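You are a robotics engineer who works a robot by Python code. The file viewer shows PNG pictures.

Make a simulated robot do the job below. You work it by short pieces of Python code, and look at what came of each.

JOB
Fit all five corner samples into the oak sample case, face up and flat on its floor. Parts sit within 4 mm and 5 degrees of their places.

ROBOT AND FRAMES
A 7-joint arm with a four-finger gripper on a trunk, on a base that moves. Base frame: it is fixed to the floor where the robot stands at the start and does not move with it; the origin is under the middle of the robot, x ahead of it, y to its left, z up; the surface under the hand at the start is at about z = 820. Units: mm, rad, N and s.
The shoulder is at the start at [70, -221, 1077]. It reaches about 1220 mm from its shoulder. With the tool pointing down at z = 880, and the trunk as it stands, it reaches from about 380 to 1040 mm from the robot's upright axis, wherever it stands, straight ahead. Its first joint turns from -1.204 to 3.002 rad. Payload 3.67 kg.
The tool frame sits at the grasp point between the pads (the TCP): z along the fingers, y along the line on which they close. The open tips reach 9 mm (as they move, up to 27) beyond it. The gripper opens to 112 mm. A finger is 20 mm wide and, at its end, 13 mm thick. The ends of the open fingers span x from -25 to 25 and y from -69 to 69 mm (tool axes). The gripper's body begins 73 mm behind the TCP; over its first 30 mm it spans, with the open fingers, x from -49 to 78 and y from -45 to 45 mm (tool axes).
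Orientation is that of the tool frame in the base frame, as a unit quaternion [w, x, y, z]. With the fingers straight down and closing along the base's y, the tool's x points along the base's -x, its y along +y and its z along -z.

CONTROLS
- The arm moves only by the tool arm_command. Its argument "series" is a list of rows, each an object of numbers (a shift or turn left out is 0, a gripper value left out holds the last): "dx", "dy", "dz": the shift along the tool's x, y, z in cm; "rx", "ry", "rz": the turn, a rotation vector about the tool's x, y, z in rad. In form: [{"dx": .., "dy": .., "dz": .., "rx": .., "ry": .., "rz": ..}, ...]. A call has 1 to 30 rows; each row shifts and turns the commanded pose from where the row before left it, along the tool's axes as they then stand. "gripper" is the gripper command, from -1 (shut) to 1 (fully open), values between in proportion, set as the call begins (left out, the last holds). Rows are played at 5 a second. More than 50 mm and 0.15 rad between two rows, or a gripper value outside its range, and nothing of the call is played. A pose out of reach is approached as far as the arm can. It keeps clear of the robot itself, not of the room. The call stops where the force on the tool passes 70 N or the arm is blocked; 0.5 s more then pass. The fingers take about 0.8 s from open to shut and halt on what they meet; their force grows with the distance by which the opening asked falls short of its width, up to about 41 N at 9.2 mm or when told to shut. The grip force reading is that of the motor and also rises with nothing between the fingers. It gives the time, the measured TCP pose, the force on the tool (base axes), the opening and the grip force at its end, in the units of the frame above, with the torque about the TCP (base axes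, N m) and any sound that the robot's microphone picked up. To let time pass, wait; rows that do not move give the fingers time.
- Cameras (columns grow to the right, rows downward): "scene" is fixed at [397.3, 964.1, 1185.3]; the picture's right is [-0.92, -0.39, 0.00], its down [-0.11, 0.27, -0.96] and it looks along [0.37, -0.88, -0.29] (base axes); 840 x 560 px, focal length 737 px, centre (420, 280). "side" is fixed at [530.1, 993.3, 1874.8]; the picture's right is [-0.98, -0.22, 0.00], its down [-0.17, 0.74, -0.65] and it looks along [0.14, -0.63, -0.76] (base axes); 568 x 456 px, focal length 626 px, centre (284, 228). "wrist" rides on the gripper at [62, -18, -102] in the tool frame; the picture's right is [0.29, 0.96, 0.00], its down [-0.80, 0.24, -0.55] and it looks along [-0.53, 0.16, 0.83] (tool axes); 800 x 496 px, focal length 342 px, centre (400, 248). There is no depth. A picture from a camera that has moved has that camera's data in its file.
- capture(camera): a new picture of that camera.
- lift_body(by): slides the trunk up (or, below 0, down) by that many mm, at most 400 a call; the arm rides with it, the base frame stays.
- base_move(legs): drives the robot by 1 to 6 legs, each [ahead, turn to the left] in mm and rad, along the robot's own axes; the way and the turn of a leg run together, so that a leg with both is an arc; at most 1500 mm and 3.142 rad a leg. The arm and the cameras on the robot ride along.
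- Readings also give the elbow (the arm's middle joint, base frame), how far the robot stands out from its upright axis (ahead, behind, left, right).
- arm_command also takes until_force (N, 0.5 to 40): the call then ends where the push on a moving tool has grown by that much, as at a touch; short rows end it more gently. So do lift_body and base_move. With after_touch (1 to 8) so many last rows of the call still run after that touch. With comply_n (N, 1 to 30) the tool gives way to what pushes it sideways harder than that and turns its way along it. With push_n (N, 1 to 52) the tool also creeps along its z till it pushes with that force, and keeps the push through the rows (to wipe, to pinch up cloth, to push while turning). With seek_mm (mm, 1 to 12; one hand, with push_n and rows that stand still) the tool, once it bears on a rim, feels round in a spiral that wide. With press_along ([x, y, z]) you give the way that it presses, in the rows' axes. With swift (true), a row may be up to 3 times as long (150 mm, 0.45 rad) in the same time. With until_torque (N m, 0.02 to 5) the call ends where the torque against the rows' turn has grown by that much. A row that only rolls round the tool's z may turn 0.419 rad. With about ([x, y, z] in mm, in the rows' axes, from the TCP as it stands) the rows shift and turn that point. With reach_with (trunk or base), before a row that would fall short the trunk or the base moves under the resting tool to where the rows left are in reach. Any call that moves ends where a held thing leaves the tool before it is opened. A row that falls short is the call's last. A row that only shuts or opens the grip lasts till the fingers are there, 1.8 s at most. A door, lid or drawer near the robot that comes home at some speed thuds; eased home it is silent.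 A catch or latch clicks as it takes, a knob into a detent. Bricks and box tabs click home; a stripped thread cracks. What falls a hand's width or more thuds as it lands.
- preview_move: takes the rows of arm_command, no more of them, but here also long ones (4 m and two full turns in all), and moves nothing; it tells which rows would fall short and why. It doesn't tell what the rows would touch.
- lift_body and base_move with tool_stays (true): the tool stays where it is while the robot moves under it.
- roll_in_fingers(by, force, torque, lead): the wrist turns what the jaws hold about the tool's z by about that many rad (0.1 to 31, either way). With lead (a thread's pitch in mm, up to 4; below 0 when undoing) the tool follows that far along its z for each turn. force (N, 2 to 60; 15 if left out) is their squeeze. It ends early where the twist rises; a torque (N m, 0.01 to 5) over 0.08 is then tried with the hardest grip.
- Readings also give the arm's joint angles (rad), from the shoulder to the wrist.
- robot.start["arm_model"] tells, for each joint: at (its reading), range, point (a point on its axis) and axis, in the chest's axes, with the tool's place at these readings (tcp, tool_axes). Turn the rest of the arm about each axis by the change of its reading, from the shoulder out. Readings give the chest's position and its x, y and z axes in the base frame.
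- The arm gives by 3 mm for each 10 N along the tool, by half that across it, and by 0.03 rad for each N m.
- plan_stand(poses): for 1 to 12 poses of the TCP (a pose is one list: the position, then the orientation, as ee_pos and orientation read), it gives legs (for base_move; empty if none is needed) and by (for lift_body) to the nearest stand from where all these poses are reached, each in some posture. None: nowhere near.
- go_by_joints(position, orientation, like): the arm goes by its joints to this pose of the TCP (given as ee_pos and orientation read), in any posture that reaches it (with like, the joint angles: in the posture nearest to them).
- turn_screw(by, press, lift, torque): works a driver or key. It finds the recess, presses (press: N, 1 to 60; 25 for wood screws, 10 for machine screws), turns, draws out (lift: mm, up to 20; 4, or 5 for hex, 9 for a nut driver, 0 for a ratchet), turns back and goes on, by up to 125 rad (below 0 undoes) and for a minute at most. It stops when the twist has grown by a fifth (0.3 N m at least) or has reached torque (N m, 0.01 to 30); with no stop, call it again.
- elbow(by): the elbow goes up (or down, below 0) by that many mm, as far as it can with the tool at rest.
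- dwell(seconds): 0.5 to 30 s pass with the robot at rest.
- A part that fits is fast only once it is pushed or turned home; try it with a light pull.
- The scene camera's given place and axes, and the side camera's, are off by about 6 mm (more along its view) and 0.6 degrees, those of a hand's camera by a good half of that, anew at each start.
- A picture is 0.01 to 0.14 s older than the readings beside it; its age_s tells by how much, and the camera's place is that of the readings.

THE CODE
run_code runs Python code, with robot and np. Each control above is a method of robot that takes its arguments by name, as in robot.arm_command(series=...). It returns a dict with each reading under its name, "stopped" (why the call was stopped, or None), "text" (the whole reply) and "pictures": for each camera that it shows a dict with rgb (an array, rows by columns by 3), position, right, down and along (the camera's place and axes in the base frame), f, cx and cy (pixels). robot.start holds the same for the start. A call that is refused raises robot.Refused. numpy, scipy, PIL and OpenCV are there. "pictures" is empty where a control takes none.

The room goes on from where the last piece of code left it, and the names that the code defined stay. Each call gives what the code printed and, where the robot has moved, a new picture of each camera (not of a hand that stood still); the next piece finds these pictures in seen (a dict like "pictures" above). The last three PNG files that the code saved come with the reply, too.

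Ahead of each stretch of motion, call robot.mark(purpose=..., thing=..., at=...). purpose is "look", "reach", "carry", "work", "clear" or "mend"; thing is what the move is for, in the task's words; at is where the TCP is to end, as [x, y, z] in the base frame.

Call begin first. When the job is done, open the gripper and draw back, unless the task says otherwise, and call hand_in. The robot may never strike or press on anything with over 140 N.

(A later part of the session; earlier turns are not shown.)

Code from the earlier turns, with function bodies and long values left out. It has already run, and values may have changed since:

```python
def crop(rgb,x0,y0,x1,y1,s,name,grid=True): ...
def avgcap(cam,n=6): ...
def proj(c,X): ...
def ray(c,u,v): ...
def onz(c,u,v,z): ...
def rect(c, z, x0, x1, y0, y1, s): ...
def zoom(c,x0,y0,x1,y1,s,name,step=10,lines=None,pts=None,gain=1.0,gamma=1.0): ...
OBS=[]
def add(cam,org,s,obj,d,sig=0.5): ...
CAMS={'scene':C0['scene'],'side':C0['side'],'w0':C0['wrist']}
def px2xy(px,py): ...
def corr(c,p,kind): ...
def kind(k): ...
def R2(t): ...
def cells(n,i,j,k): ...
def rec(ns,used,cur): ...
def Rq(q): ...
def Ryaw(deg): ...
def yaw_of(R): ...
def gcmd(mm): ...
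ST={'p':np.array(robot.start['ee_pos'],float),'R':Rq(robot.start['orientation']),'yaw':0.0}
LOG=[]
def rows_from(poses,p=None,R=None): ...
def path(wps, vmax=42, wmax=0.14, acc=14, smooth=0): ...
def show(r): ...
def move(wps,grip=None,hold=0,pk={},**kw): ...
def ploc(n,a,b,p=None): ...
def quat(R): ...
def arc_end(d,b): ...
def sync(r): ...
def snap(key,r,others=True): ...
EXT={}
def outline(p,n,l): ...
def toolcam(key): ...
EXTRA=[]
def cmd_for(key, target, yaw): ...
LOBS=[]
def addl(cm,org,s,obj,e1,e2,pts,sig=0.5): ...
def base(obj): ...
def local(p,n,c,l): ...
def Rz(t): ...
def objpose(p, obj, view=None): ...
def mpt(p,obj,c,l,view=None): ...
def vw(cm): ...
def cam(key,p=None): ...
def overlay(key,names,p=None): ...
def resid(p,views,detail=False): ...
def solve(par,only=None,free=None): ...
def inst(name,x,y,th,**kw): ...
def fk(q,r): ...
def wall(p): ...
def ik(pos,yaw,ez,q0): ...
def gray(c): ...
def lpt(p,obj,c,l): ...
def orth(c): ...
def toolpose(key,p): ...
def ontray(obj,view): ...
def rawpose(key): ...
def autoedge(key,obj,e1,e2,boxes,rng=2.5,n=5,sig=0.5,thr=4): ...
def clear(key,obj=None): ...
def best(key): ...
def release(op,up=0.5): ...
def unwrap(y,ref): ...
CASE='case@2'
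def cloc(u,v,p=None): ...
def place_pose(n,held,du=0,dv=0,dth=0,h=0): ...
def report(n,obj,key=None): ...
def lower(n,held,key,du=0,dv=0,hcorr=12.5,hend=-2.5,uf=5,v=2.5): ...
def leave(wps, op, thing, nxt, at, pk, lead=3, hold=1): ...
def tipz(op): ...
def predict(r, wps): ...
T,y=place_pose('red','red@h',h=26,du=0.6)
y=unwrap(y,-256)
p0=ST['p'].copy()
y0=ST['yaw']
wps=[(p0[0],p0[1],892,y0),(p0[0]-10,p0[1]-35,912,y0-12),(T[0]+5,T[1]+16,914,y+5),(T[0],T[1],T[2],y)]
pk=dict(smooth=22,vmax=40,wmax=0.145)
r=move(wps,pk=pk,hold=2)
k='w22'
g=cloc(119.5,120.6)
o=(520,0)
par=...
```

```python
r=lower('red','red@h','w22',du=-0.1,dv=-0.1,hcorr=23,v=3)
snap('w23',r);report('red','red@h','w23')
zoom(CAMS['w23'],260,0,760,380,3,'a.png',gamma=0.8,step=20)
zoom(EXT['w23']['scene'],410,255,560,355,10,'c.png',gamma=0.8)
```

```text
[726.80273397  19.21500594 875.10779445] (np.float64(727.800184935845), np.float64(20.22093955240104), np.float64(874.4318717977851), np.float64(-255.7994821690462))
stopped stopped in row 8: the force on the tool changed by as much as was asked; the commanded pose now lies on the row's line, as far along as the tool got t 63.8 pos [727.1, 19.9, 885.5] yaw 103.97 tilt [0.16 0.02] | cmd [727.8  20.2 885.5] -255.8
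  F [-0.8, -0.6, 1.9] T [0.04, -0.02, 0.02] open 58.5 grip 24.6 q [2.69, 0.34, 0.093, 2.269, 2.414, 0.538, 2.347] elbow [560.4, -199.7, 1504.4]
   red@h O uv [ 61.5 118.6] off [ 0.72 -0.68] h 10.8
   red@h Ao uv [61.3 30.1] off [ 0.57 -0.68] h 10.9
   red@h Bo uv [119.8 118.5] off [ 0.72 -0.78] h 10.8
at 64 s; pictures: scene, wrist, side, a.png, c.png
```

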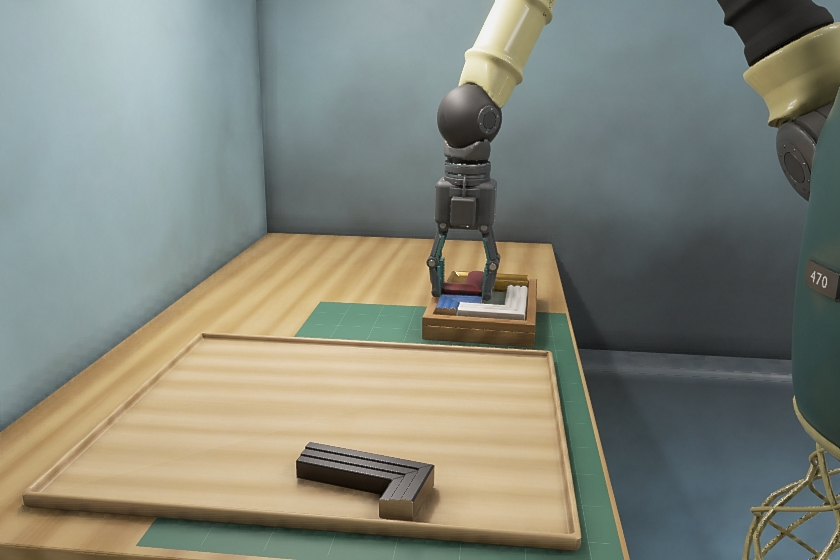

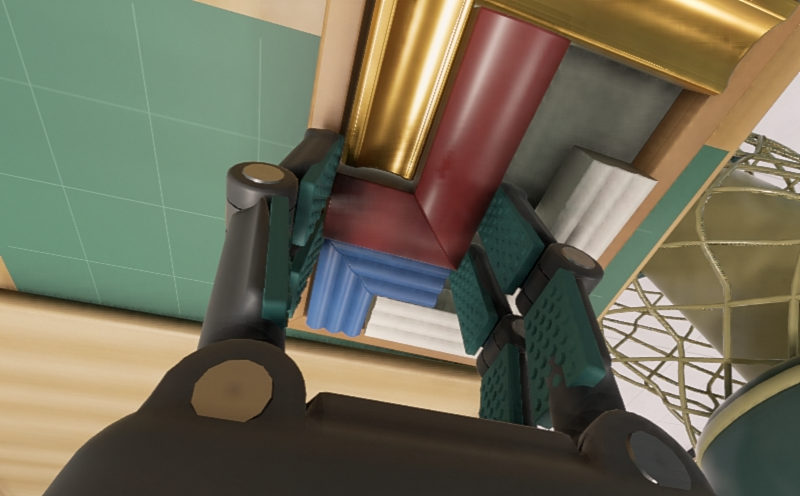

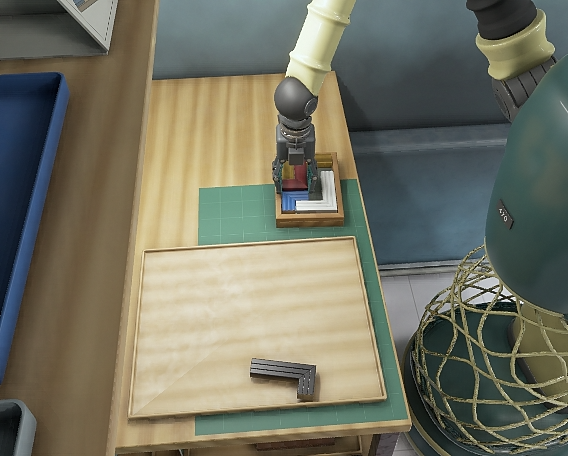

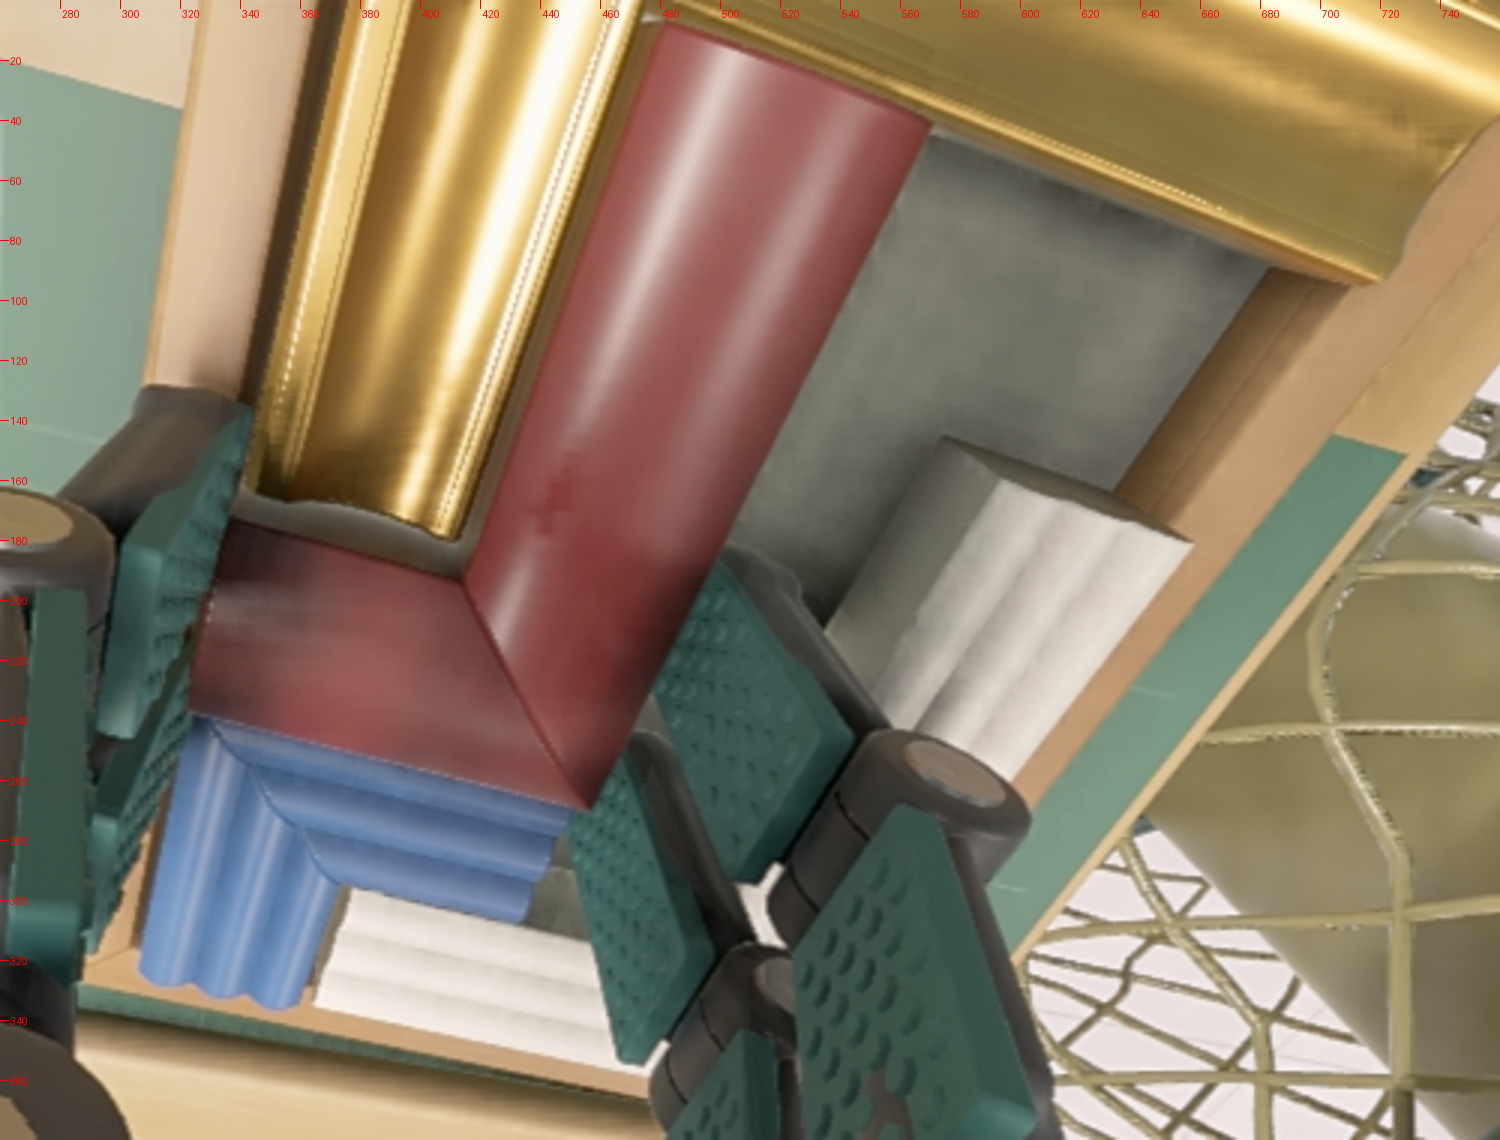

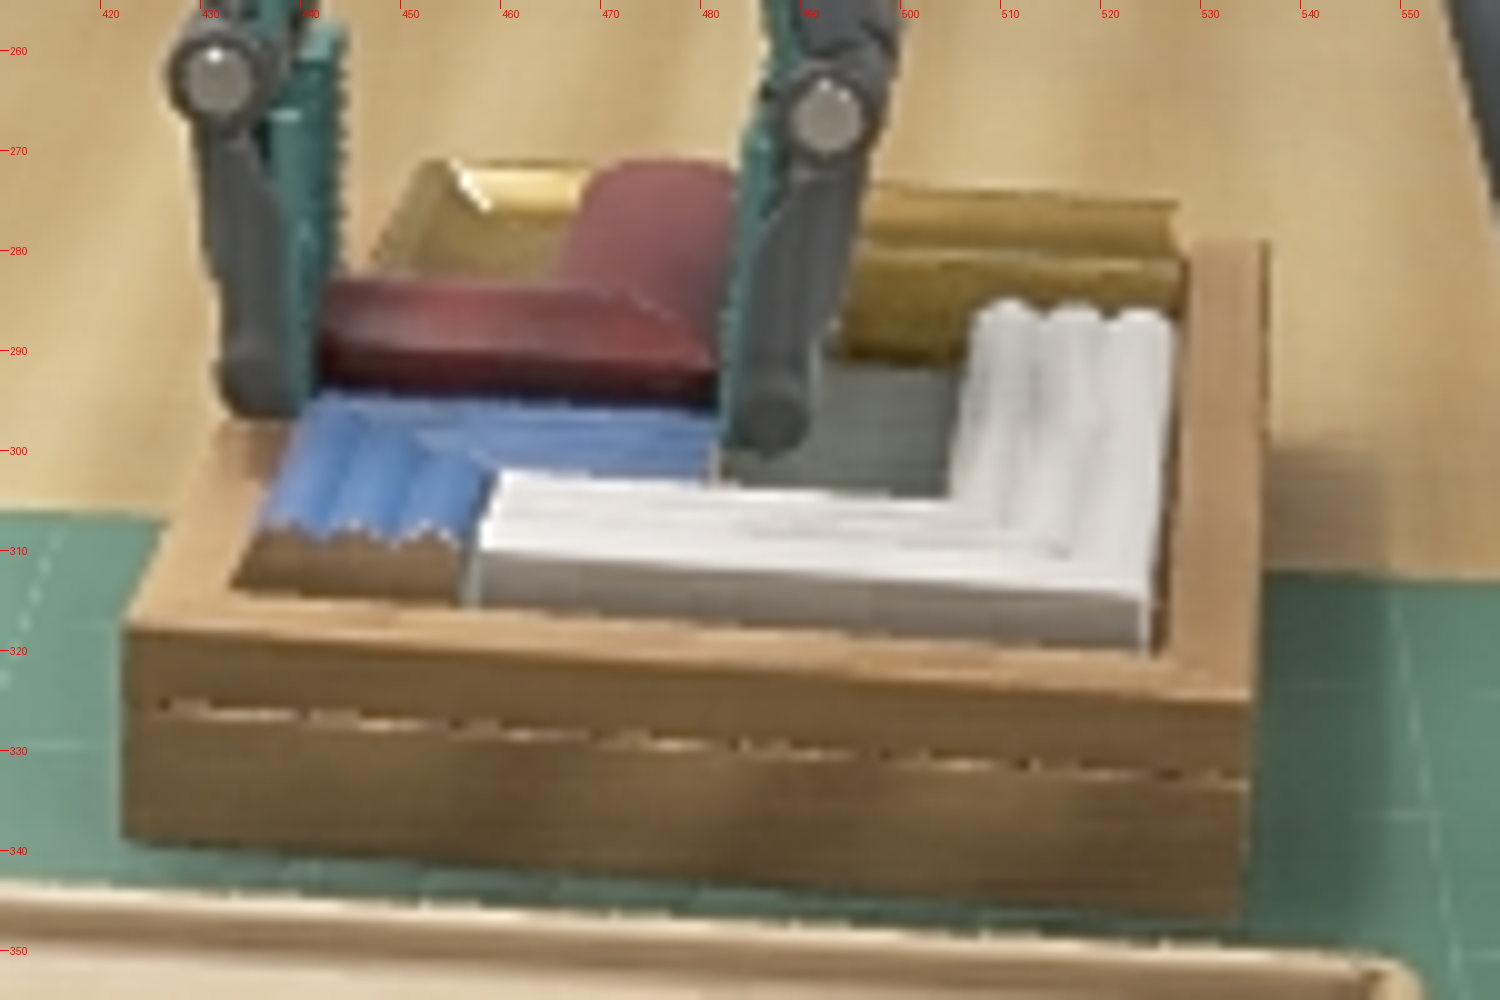

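```python
k='w23';print(LOG[-1]['text'])
autoedge(k,CASE,'pp_ot','mp_ot',[(295,300,470,380)],rng=3.5)
autoedge(k,CASE,'pp_ot','pm_ot',[(290,40,340,122)],rng=3.5)
autoedge(k,CASE,'pp_it','pm_it',[(330,5,380,122)],rng=3.5)
autoedge(k,CASE,'mp_ot','mm_ot',[(600,150,710,270)],rng=3.5)
autoedge(k,CASE,'mp_if','mm_if',[(630,98,700,155)],rng=3.5)
o=(260,0)
add(k,o,3,'white@c',dict(Ai_b=(943,435),Ai_t=(1003,478),Ao_t=(1194,543),Bo_t=(313,1003),Bi_t=(350,885)),0.8)
add(k,o,3,'gold@c',dict(Ao_t=(241,489),Ai_t=(458,541)),0.8)
add(k,o,3,'blue@c',dict(Ao_t=(138,970),Ai_t=(299,1000),Bi_t=(526,923),I_t=(338,884)),0.8)
par=solve(par,only=[k],free=[k,'blue@c','white@c','gold@c']);report('red','red@h',k);report('blue','blue@c');report('gold','gold@c')
print([(l[1],l[2],l[3],round(float(l[4]),1)) for l in resid(par,[],True) if k in l[0] and abs(l[4])>0.9])
print(toolpose(k,par)[0]-ST['p'])
zoom(CAMS[k],400,220,500,340,10,'a.png',gamma=0.7,step=20)
zoom(CAMS[k],280,110,380,290,8,'b.png',gamma=0.6,step=20)
```

```text
time: 63.8
ee_pos: [727.1, 19.9, 885.5]
orientation: [-0.001, 0.788, -0.616, 0.001]
ft_force: [-0.8, -0.6, 1.9]
torque: [0.04, -0.02, 0.02]
opening: 58.5
finger_force: 24.6
joint angles: [2.69, 0.34, 0.093, 2.269, 2.414, 0.538, 2.347]
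elbow: [560.4, -199.7, 1504.4]
joints allow a turn about the tool's z of: [1.047, -5.76]
trunk travel left (down, up): [-527.0, 313.0]
robot x, y, heading: [107.5, 25.7, 0.436]
stands out: [628.0, 280.0, 300.0, 472.0]
chest position: [108.4, 22.9, 1079.3]
chest axes: [[0.9065, 0.4222, 0.0], [-0.4222, 0.9065, 0.0003], [0.0001, -0.0003, 1.0]]
stops so far: 2
stopped in row 8: the force on the tool changed by as much as was asked; the commanded pose now lies on the row's line, as far along as the tool got
    pp_ot mp_ot [-0.3, -0.2, -0.1, -0.1, -0.2]
    pp_ot pm_ot [-1.2, -1.0, -1.0, -1.0, -1.2]
    pp_it pm_it [-1.0, -1.0, -1.0, -1.0, -1.1]
    mp_ot mm_ot [-1.1, -1.1, -1.1, -1.1, -1.0]
    mp_if mm_if [-0.3, -0.3, -0.4, -0.3, -0.3]
rms 0.82
w23: tx=-0.45±0.10 ty=0.33±0.18 tz=-0.09±0.13 rx=-0.01±0.06 ry=0.02±0.07 rz=0.03±0.06 
wrist cam in tool [ 63.63 -20.09 -99.66]
   red@h O uv [ 61.1 119. ] off [ 0.34 -0.27] h 10.7
   red@h Ao uv [61.  30.5] off [ 0.23 -0.27] h 10.8
   red@h Bo uv [119.5 118.9] off [ 0.34 -0.35] h 10.7
   blue@c O uv [118.7 120.8] off [-0.55  0.11] h 0.0
   blue@c Ao uv [119.4 179.4] off [0.17 0.11] h 0.0
   blue@c Bo uv [ 60.2 121.6] off [-0.54  0.83] h 0.0
   gold@c O uv [118.5   0.4] off [-0.72 -0.39] h 0.0
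   gold@c Ao uv [118.9  89. ] off [-0.35 -0.39] h 0.0
   gold@c Bo uv [0.  0.9] off [-0.72  0.1 ] h 0.0
[('white@c', 'Ai_b', 'u', -1.2), ('white@c', 'Bi_t', 'u', 1.1), ('white@c', 'Bi_t', 'v', 1.5), ('blue@c', 'Ai_t', 'v', 1.1), ('blue@c', 'Bi_t', 'u', -3.2), ('blue@c', 'I_t', 'u', 1.7)]
[-0.67612852 -1.1092995   0.47280025]
at 64 s; pictures: a.png, b.png
```

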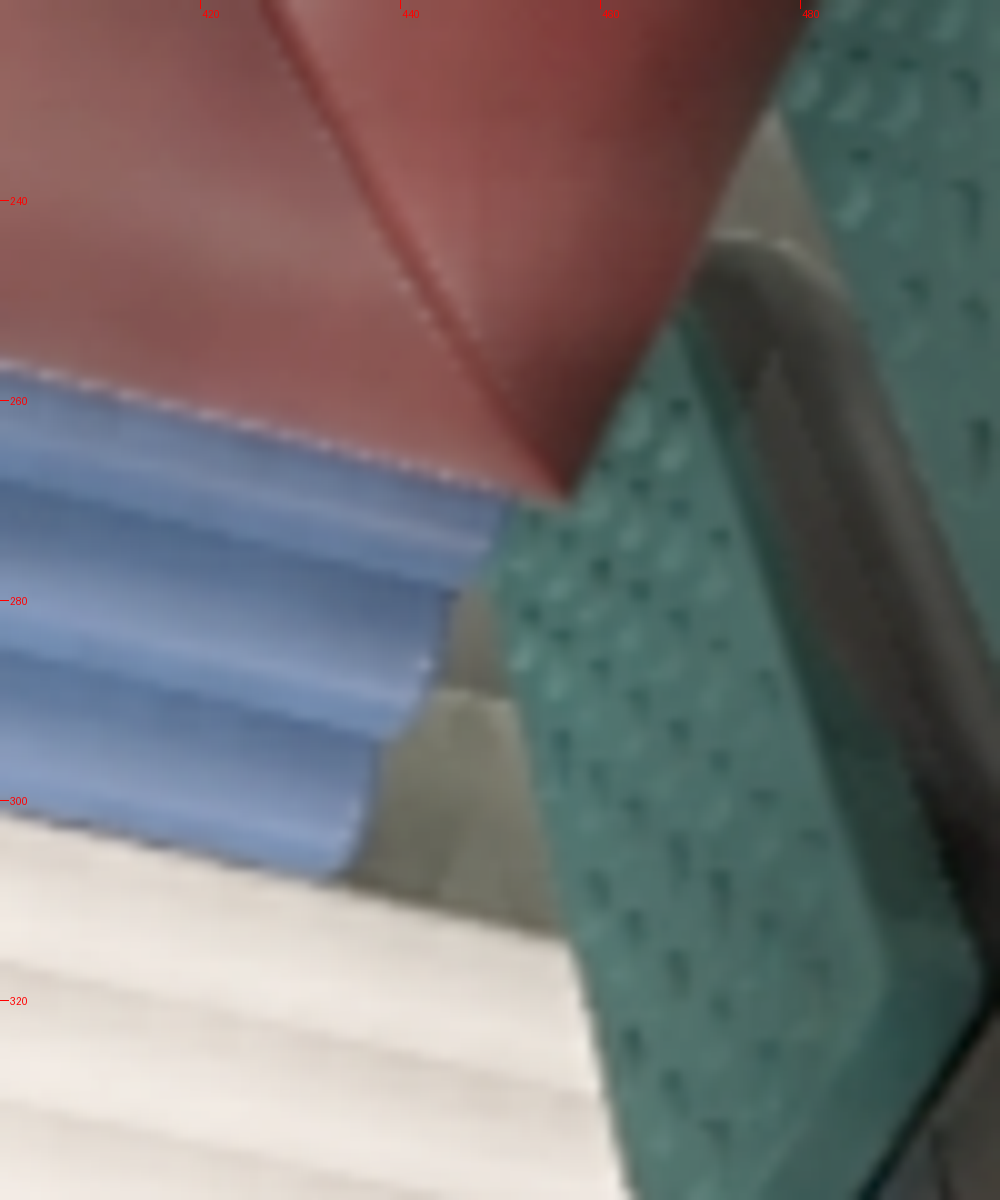

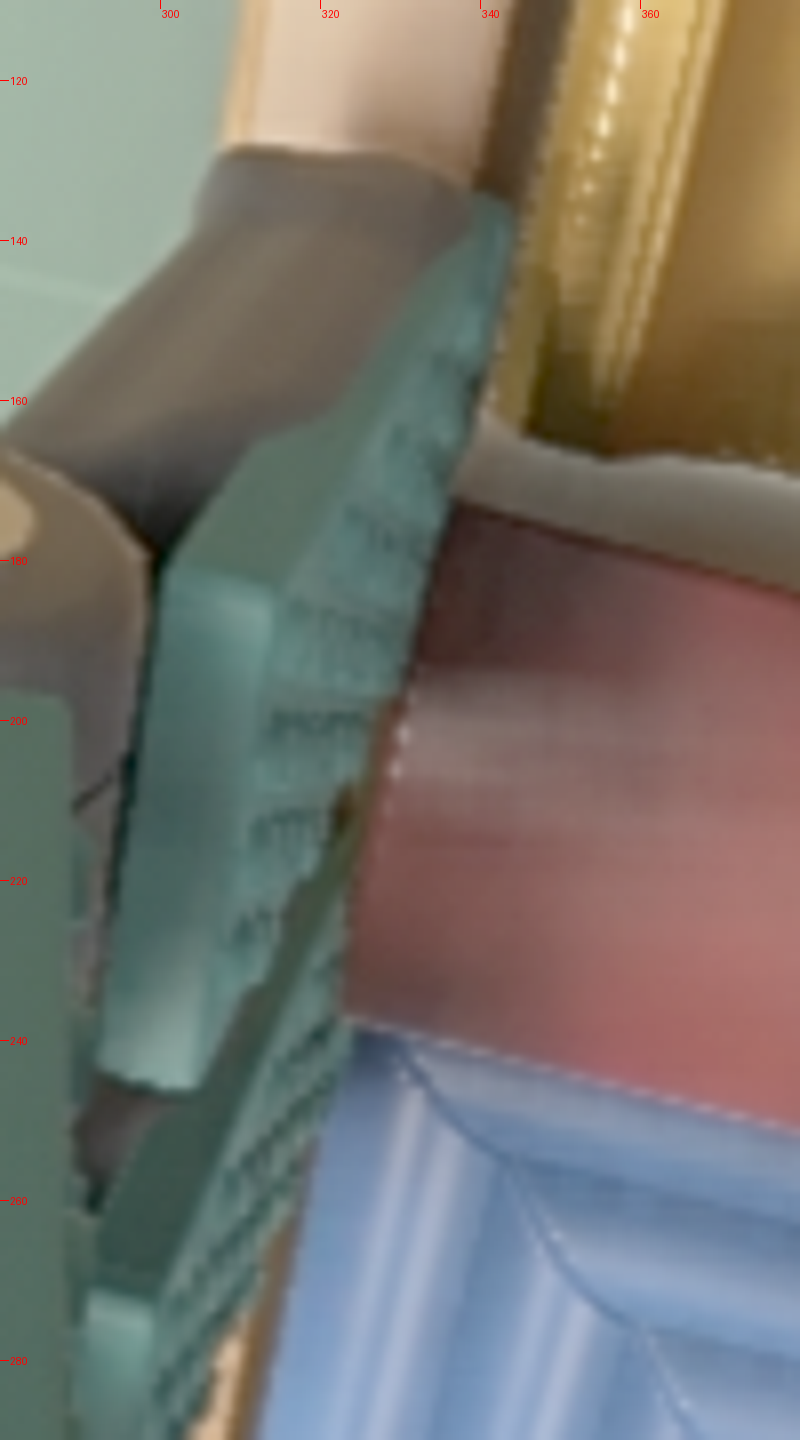

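```python
p0=ST['p'].copy()
robot.mark(purpose='clear',thing='red corner sample',at=[float(a) for a in p0])
r=robot.arm_command(series=[dict(dz=-0.04),dict(),dict()],gripper=gcmd(63));LOG.append(r);ST['p'][2]+=0.4;show(r);print([l for l in r['text'].split('\n') if 'sound' in l or 'hear' in l])
snap('w24',r)
zoom(CAMS['w24'],260,0,760,380,3,'a.png',gamma=0.8,step=20)
zoom(EXT['w24']['scene'],410,255,560,355,10,'c.png',gamma=0.8)
```

```text
stopped None t 64.8 pos [724.0, 19.3, 885.6] yaw 103.97 tilt [0.16 0.02] | cmd [727.8  20.2 885.9] -255.8
  F [-0.5, -0.4, 0.2] T [-0.01, -0.01, 0.01] open 63.5 grip 0.0 q [2.69, 0.342, 0.093, 2.271, 2.414, 0.538, 2.346] elbow [560.4, -199.7, 1504.4]
[]
at 65 s; pictures: scene, wrist, side, a.png, c.png
```

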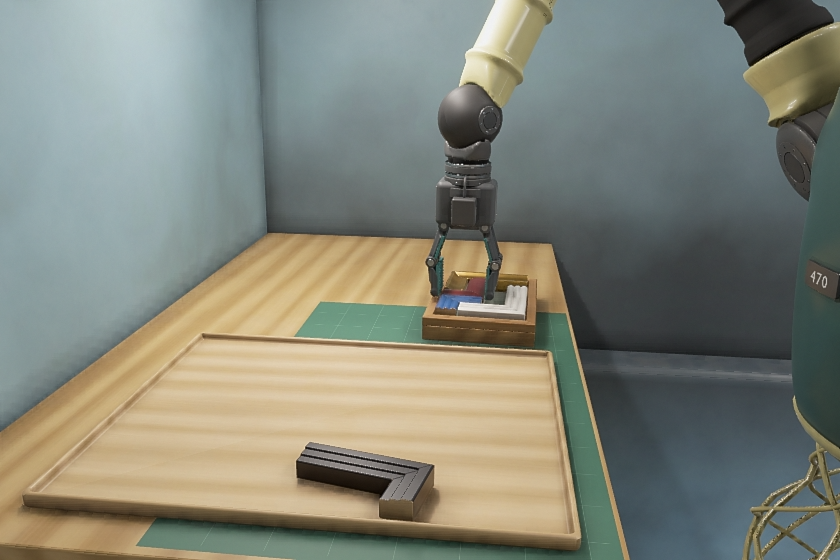

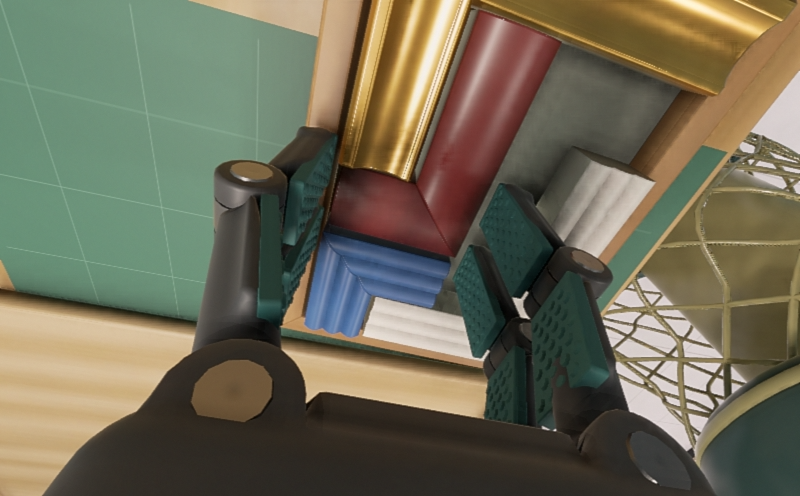

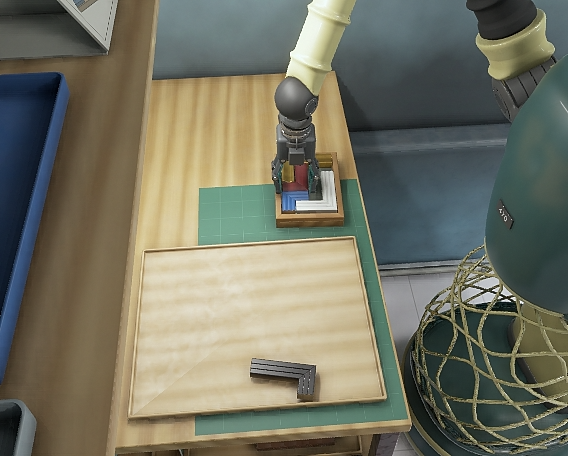

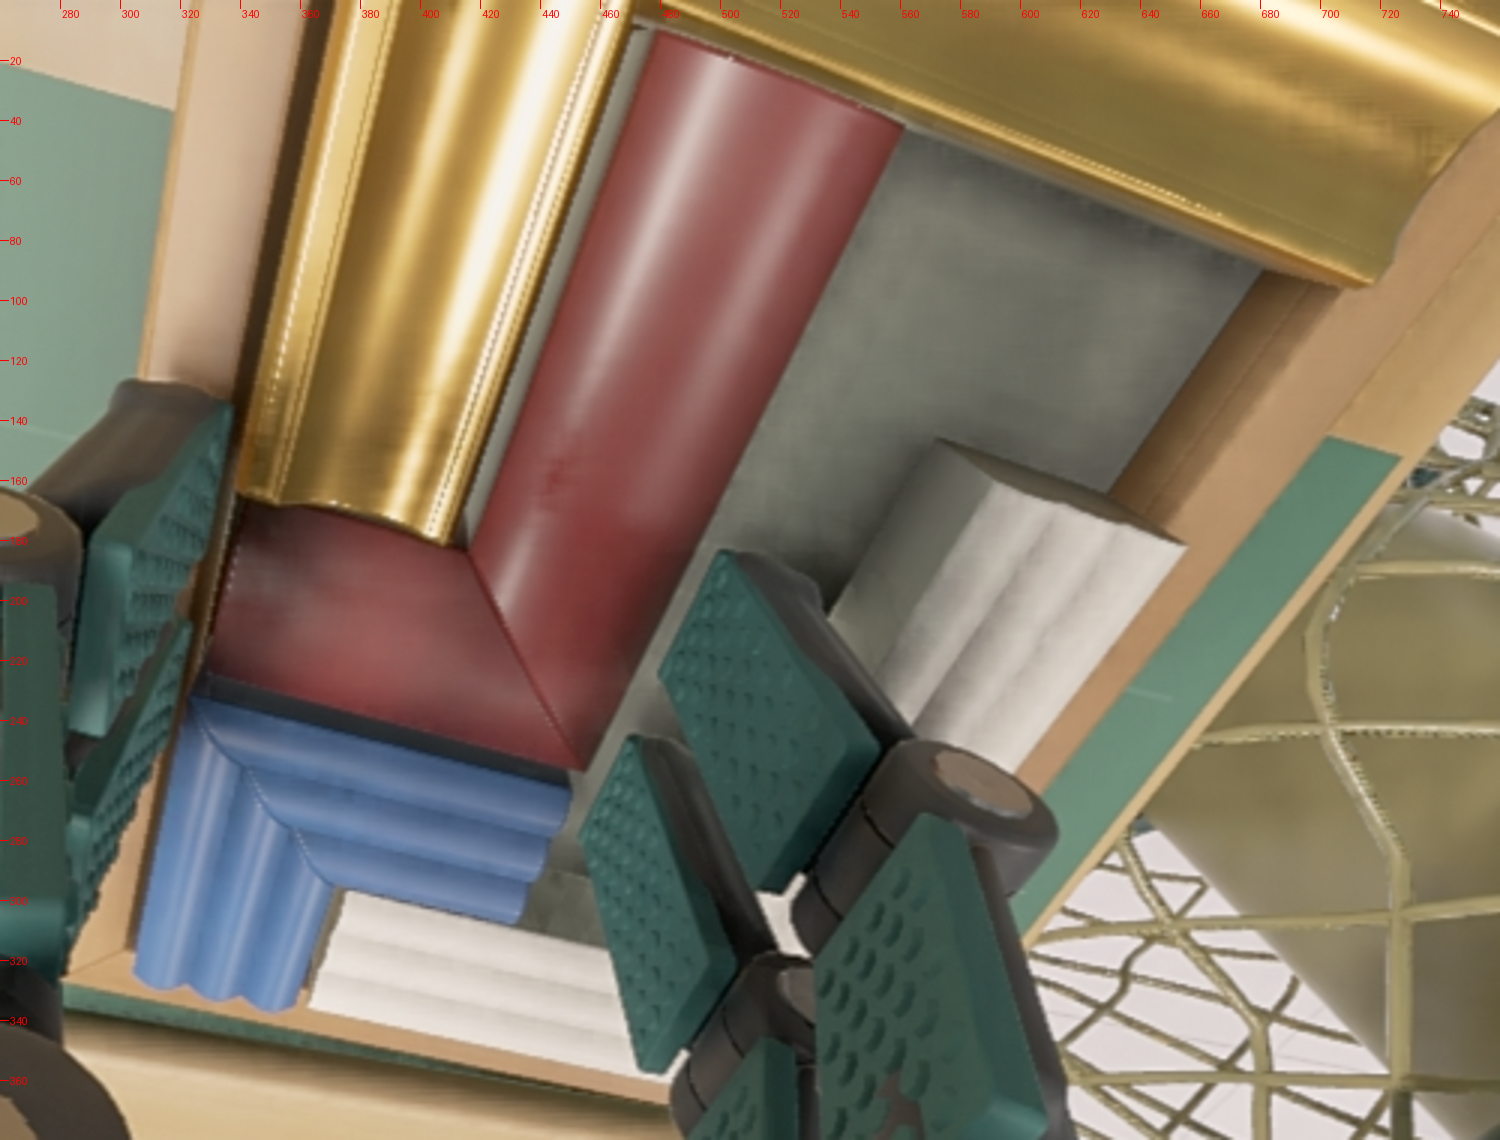

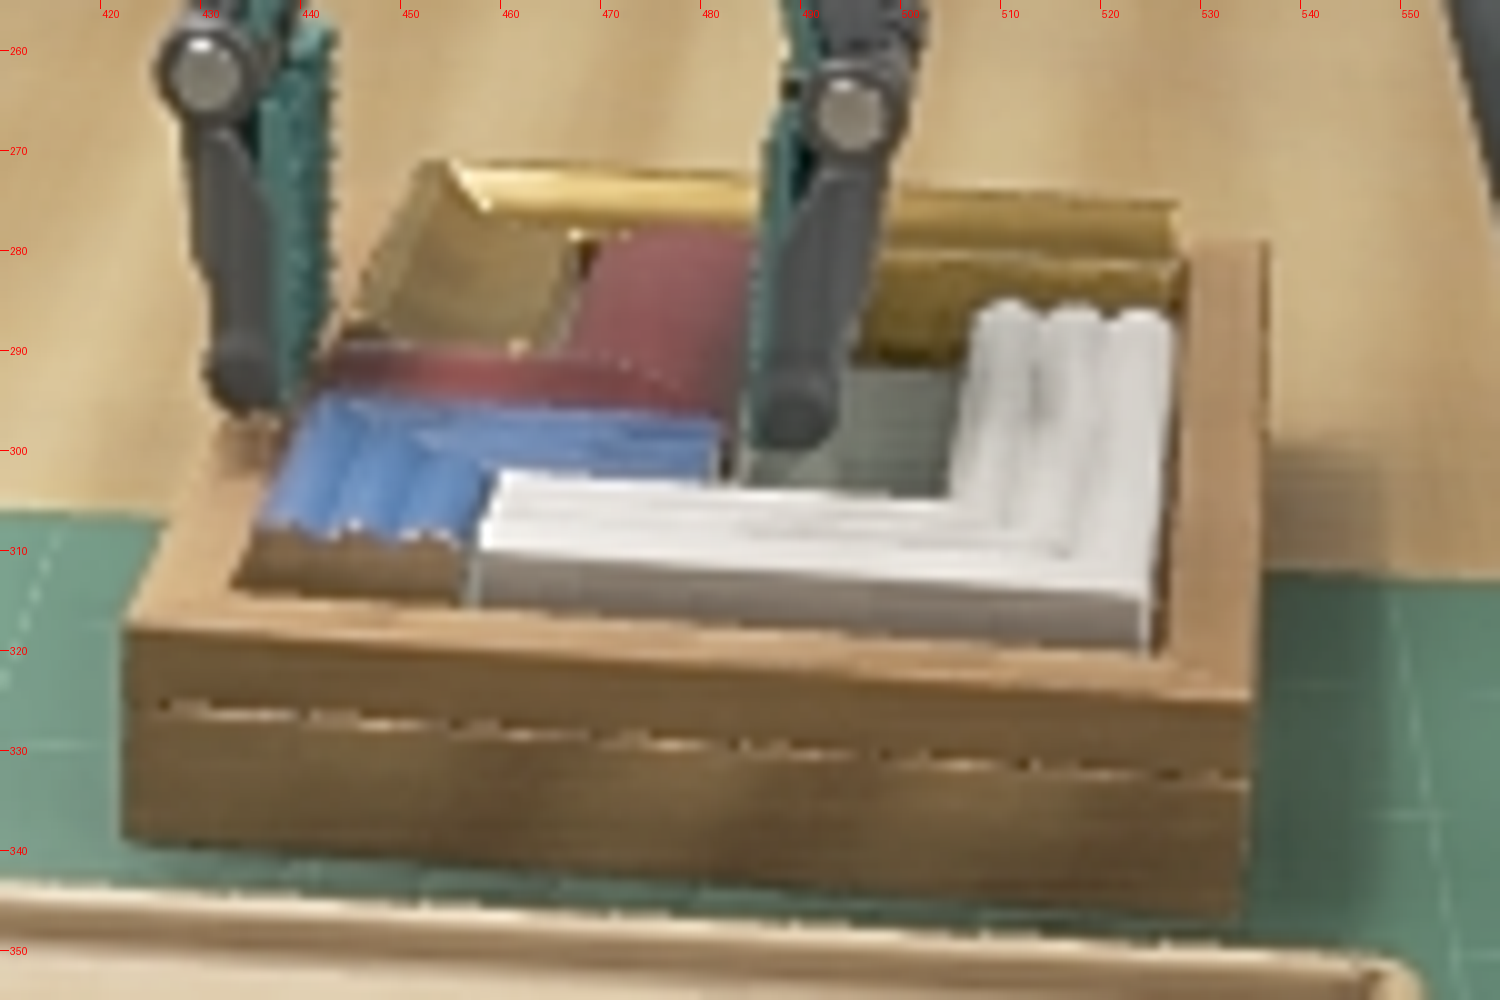

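```python
k='w24';g=cloc(58.5,119);inst('red@c',g[0],g[1],-76)
o=(260,0)
add(k,o,3,'white@c',dict(Ai_b=(937,437),Ai_t=(996,480),Ao_t=(1186,546),Bo_t=(308,1005),Bi_t=(345,887)),0.8)
add(k,o,3,'gold@c',dict(Ao_t=(235,492),Ai_t=(449,547)),0.8)
par=solve(par,only=[k],free=[k])
autoedge(k,CASE,'pp_ot','mp_ot',[(295,300,470,380)],rng=3)
autoedge(k,CASE,'pp_ot','pm_ot',[(290,40,340,122)],rng=3)
autoedge(k,CASE,'pp_it','pm_it',[(330,5,380,122)],rng=3)
autoedge(k,CASE,'mp_ot','mm_ot',[(610,150,710,270)],rng=3)
autoedge(k,CASE,'mp_if','mm_if',[(630,98,700,155)],rng=3)
OBS[:]=[a for a in OBS if not(a[1]=='blue@c' and kind(a[0])=='wrist')]
add(k,o,3,'blue@c',dict(Ao_t=(133,972),Ai_t=(294,1003),Bo_t=(571,788),O_t=(190,697),I_t=(333,886)),0.8)
add(k,o,3,'red@c',dict(Ai_t=(658,29),Ao_t=(905,126),O_t=(586,772),I_t=(468,550),Bo_t=(205,673)),0.7)
par=solve(par,only=[k],free=[k,'blue@c','white@c','gold@c','red@c'])
for n in['red','blue','gold','white']: report(n,n+'@c')
print([(l[1],l[2],l[3],round(float(l[4]),1)) for l in resid(par,[],True) if k in l[0] and abs(l[4])>0.9])
t,R=toolpose(k,par);print('tool',t,'uv',R2(-par[CASE+'.th'])@(t[:2]-[par[CASE+'.x'],par[CASE+'.y']])+[60,90],'tip h',t[2]-tipz(63.5)-par['case.zf'],yaw_of(R),t-ST['p'])
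```

```text
rms 0.82
w24: tx=0.59±0.21 ty=0.71±0.17 tz=0.10±0.31 rx=0.03±0.08 ry=-0.01±0.07 rz=-0.00±0.06 
wrist cam in tool [ 63.63 -20.09 -99.66]
    pp_ot mp_ot [-0.1, 0.0, 0.1, 0.2, 0.1]
    pp_ot pm_ot [0.6, 0.7, 0.8, 0.8, 0.8]
    pp_it pm_it [0.6, 0.6, 0.6, 0.7, 0.9]
    mp_ot mm_ot [-0.4, -0.3, -0.3, -0.2, -0.1]
    mp_if mm_if [0.6, 0.6, 0.5, 0.6, 0.6]
rms 0.79
w24: tx=0.80±0.10 ty=0.67±0.17 tz=0.21±0.12 rx=0.02±0.06 ry=0.01±0.06 rz=0.04±0.07 
wrist cam in tool [ 63.63 -20.09 -99.66]
   red@c O uv [ 59.6 118.6] off [-1.12 -0.62] h 0.0
   red@c Ao uv [58.6 30.2] off [-2.15 -0.62] h 0.0
   red@c Bo uv [118.  117.9] off [-1.13 -1.3 ] h 0.0
   blue@c O uv [119.7 121.2] off [0.46 0.45] h 0.0
   blue@c Ao uv [119.6 179.7] off [0.29 0.44] h 0.0
   blue@c Bo uv [ 61.2 121. ] off [0.46 0.27] h 0.0
   gold@c O uv [118.6   0.4] off [-0.65 -0.34] h 0.0
   gold@c Ao uv [118.9  89. ] off [-0.31 -0.34] h 0.0
   gold@c Bo uv [0.1 0.9] off [-0.65  0.11] h 0.0
   white@c O uv [1.000e-01 1.798e+02] off [-0.56  0.41] h 0.0
   white@c Ao uv [-0.7 61. ] off [-1.37  0.41] h 0.0
   white@c Bo uv [ 88.8 179.2] off [-0.56 -0.21] h 0.0
[('white@c', 'Ai_b', 'u', -1.2), ('white@c', 'Bi_t', 'v', 1.5), ('blue@c', 'I_t', 'v', -1.0)]
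tool [726.54461103  18.32339719 885.69752122] uv [ 89.39437207 102.93493189] tip h 20.91840799491422 104.07975241285291 [-1.2555739  -1.89754236 -0.20247878]
at 65 s; pictures: none, as the robot has not moved
```

```python
U=np.r_[R2(par[CASE+'.th'])@[1,0],0]
p0=ST['p'].copy();e=p0+U*3.5-[0,0,6.5]
robot.mark(purpose='mend',thing='red corner sample',at=[float(a) for a in e])
P_=[p0-[0,0,2.5]-U*0.1,p0-[0,0,5]-U*0.2,p0-[0,0,6.5],p0-[0,0,6.5]+U*1.2,p0-[0,0,6.5]+U*2.4,e,e]
r=robot.arm_command(series=rows_from([(q,ST['R']) for q in P_]),until_force=4);LOG.append(r);ST['p']=e
if r['stopped']: ST['p']=np.array(r['ee_pos'])+[1.2,1.2,0]
show(r);snap('w25',r)
zoom(CAMS['w25'],260,0,760,380,3,'a.png',gamma=0.8,step=20)
zoom(EXT['w25']['scene'],410,255,560,355,10,'c.png',gamma=0.8)
```

```text
stopped None t 66.4 pos [727.5, 21.1, 880.6] yaw 103.97 tilt [0.16 0.02] | cmd [731.2  21.1 879.4] -255.8
  F [0.6, 0.3, 0.4] T [0.02, 0.03, 0.0] open 63.5 grip 0.0 q [2.677, 0.337, 0.094, 2.265, 2.412, 0.529, 2.349] elbow [565.3, -192.7, 1502.5]
at 66 s; pictures: scene, wrist, side, a.png, c.png
```

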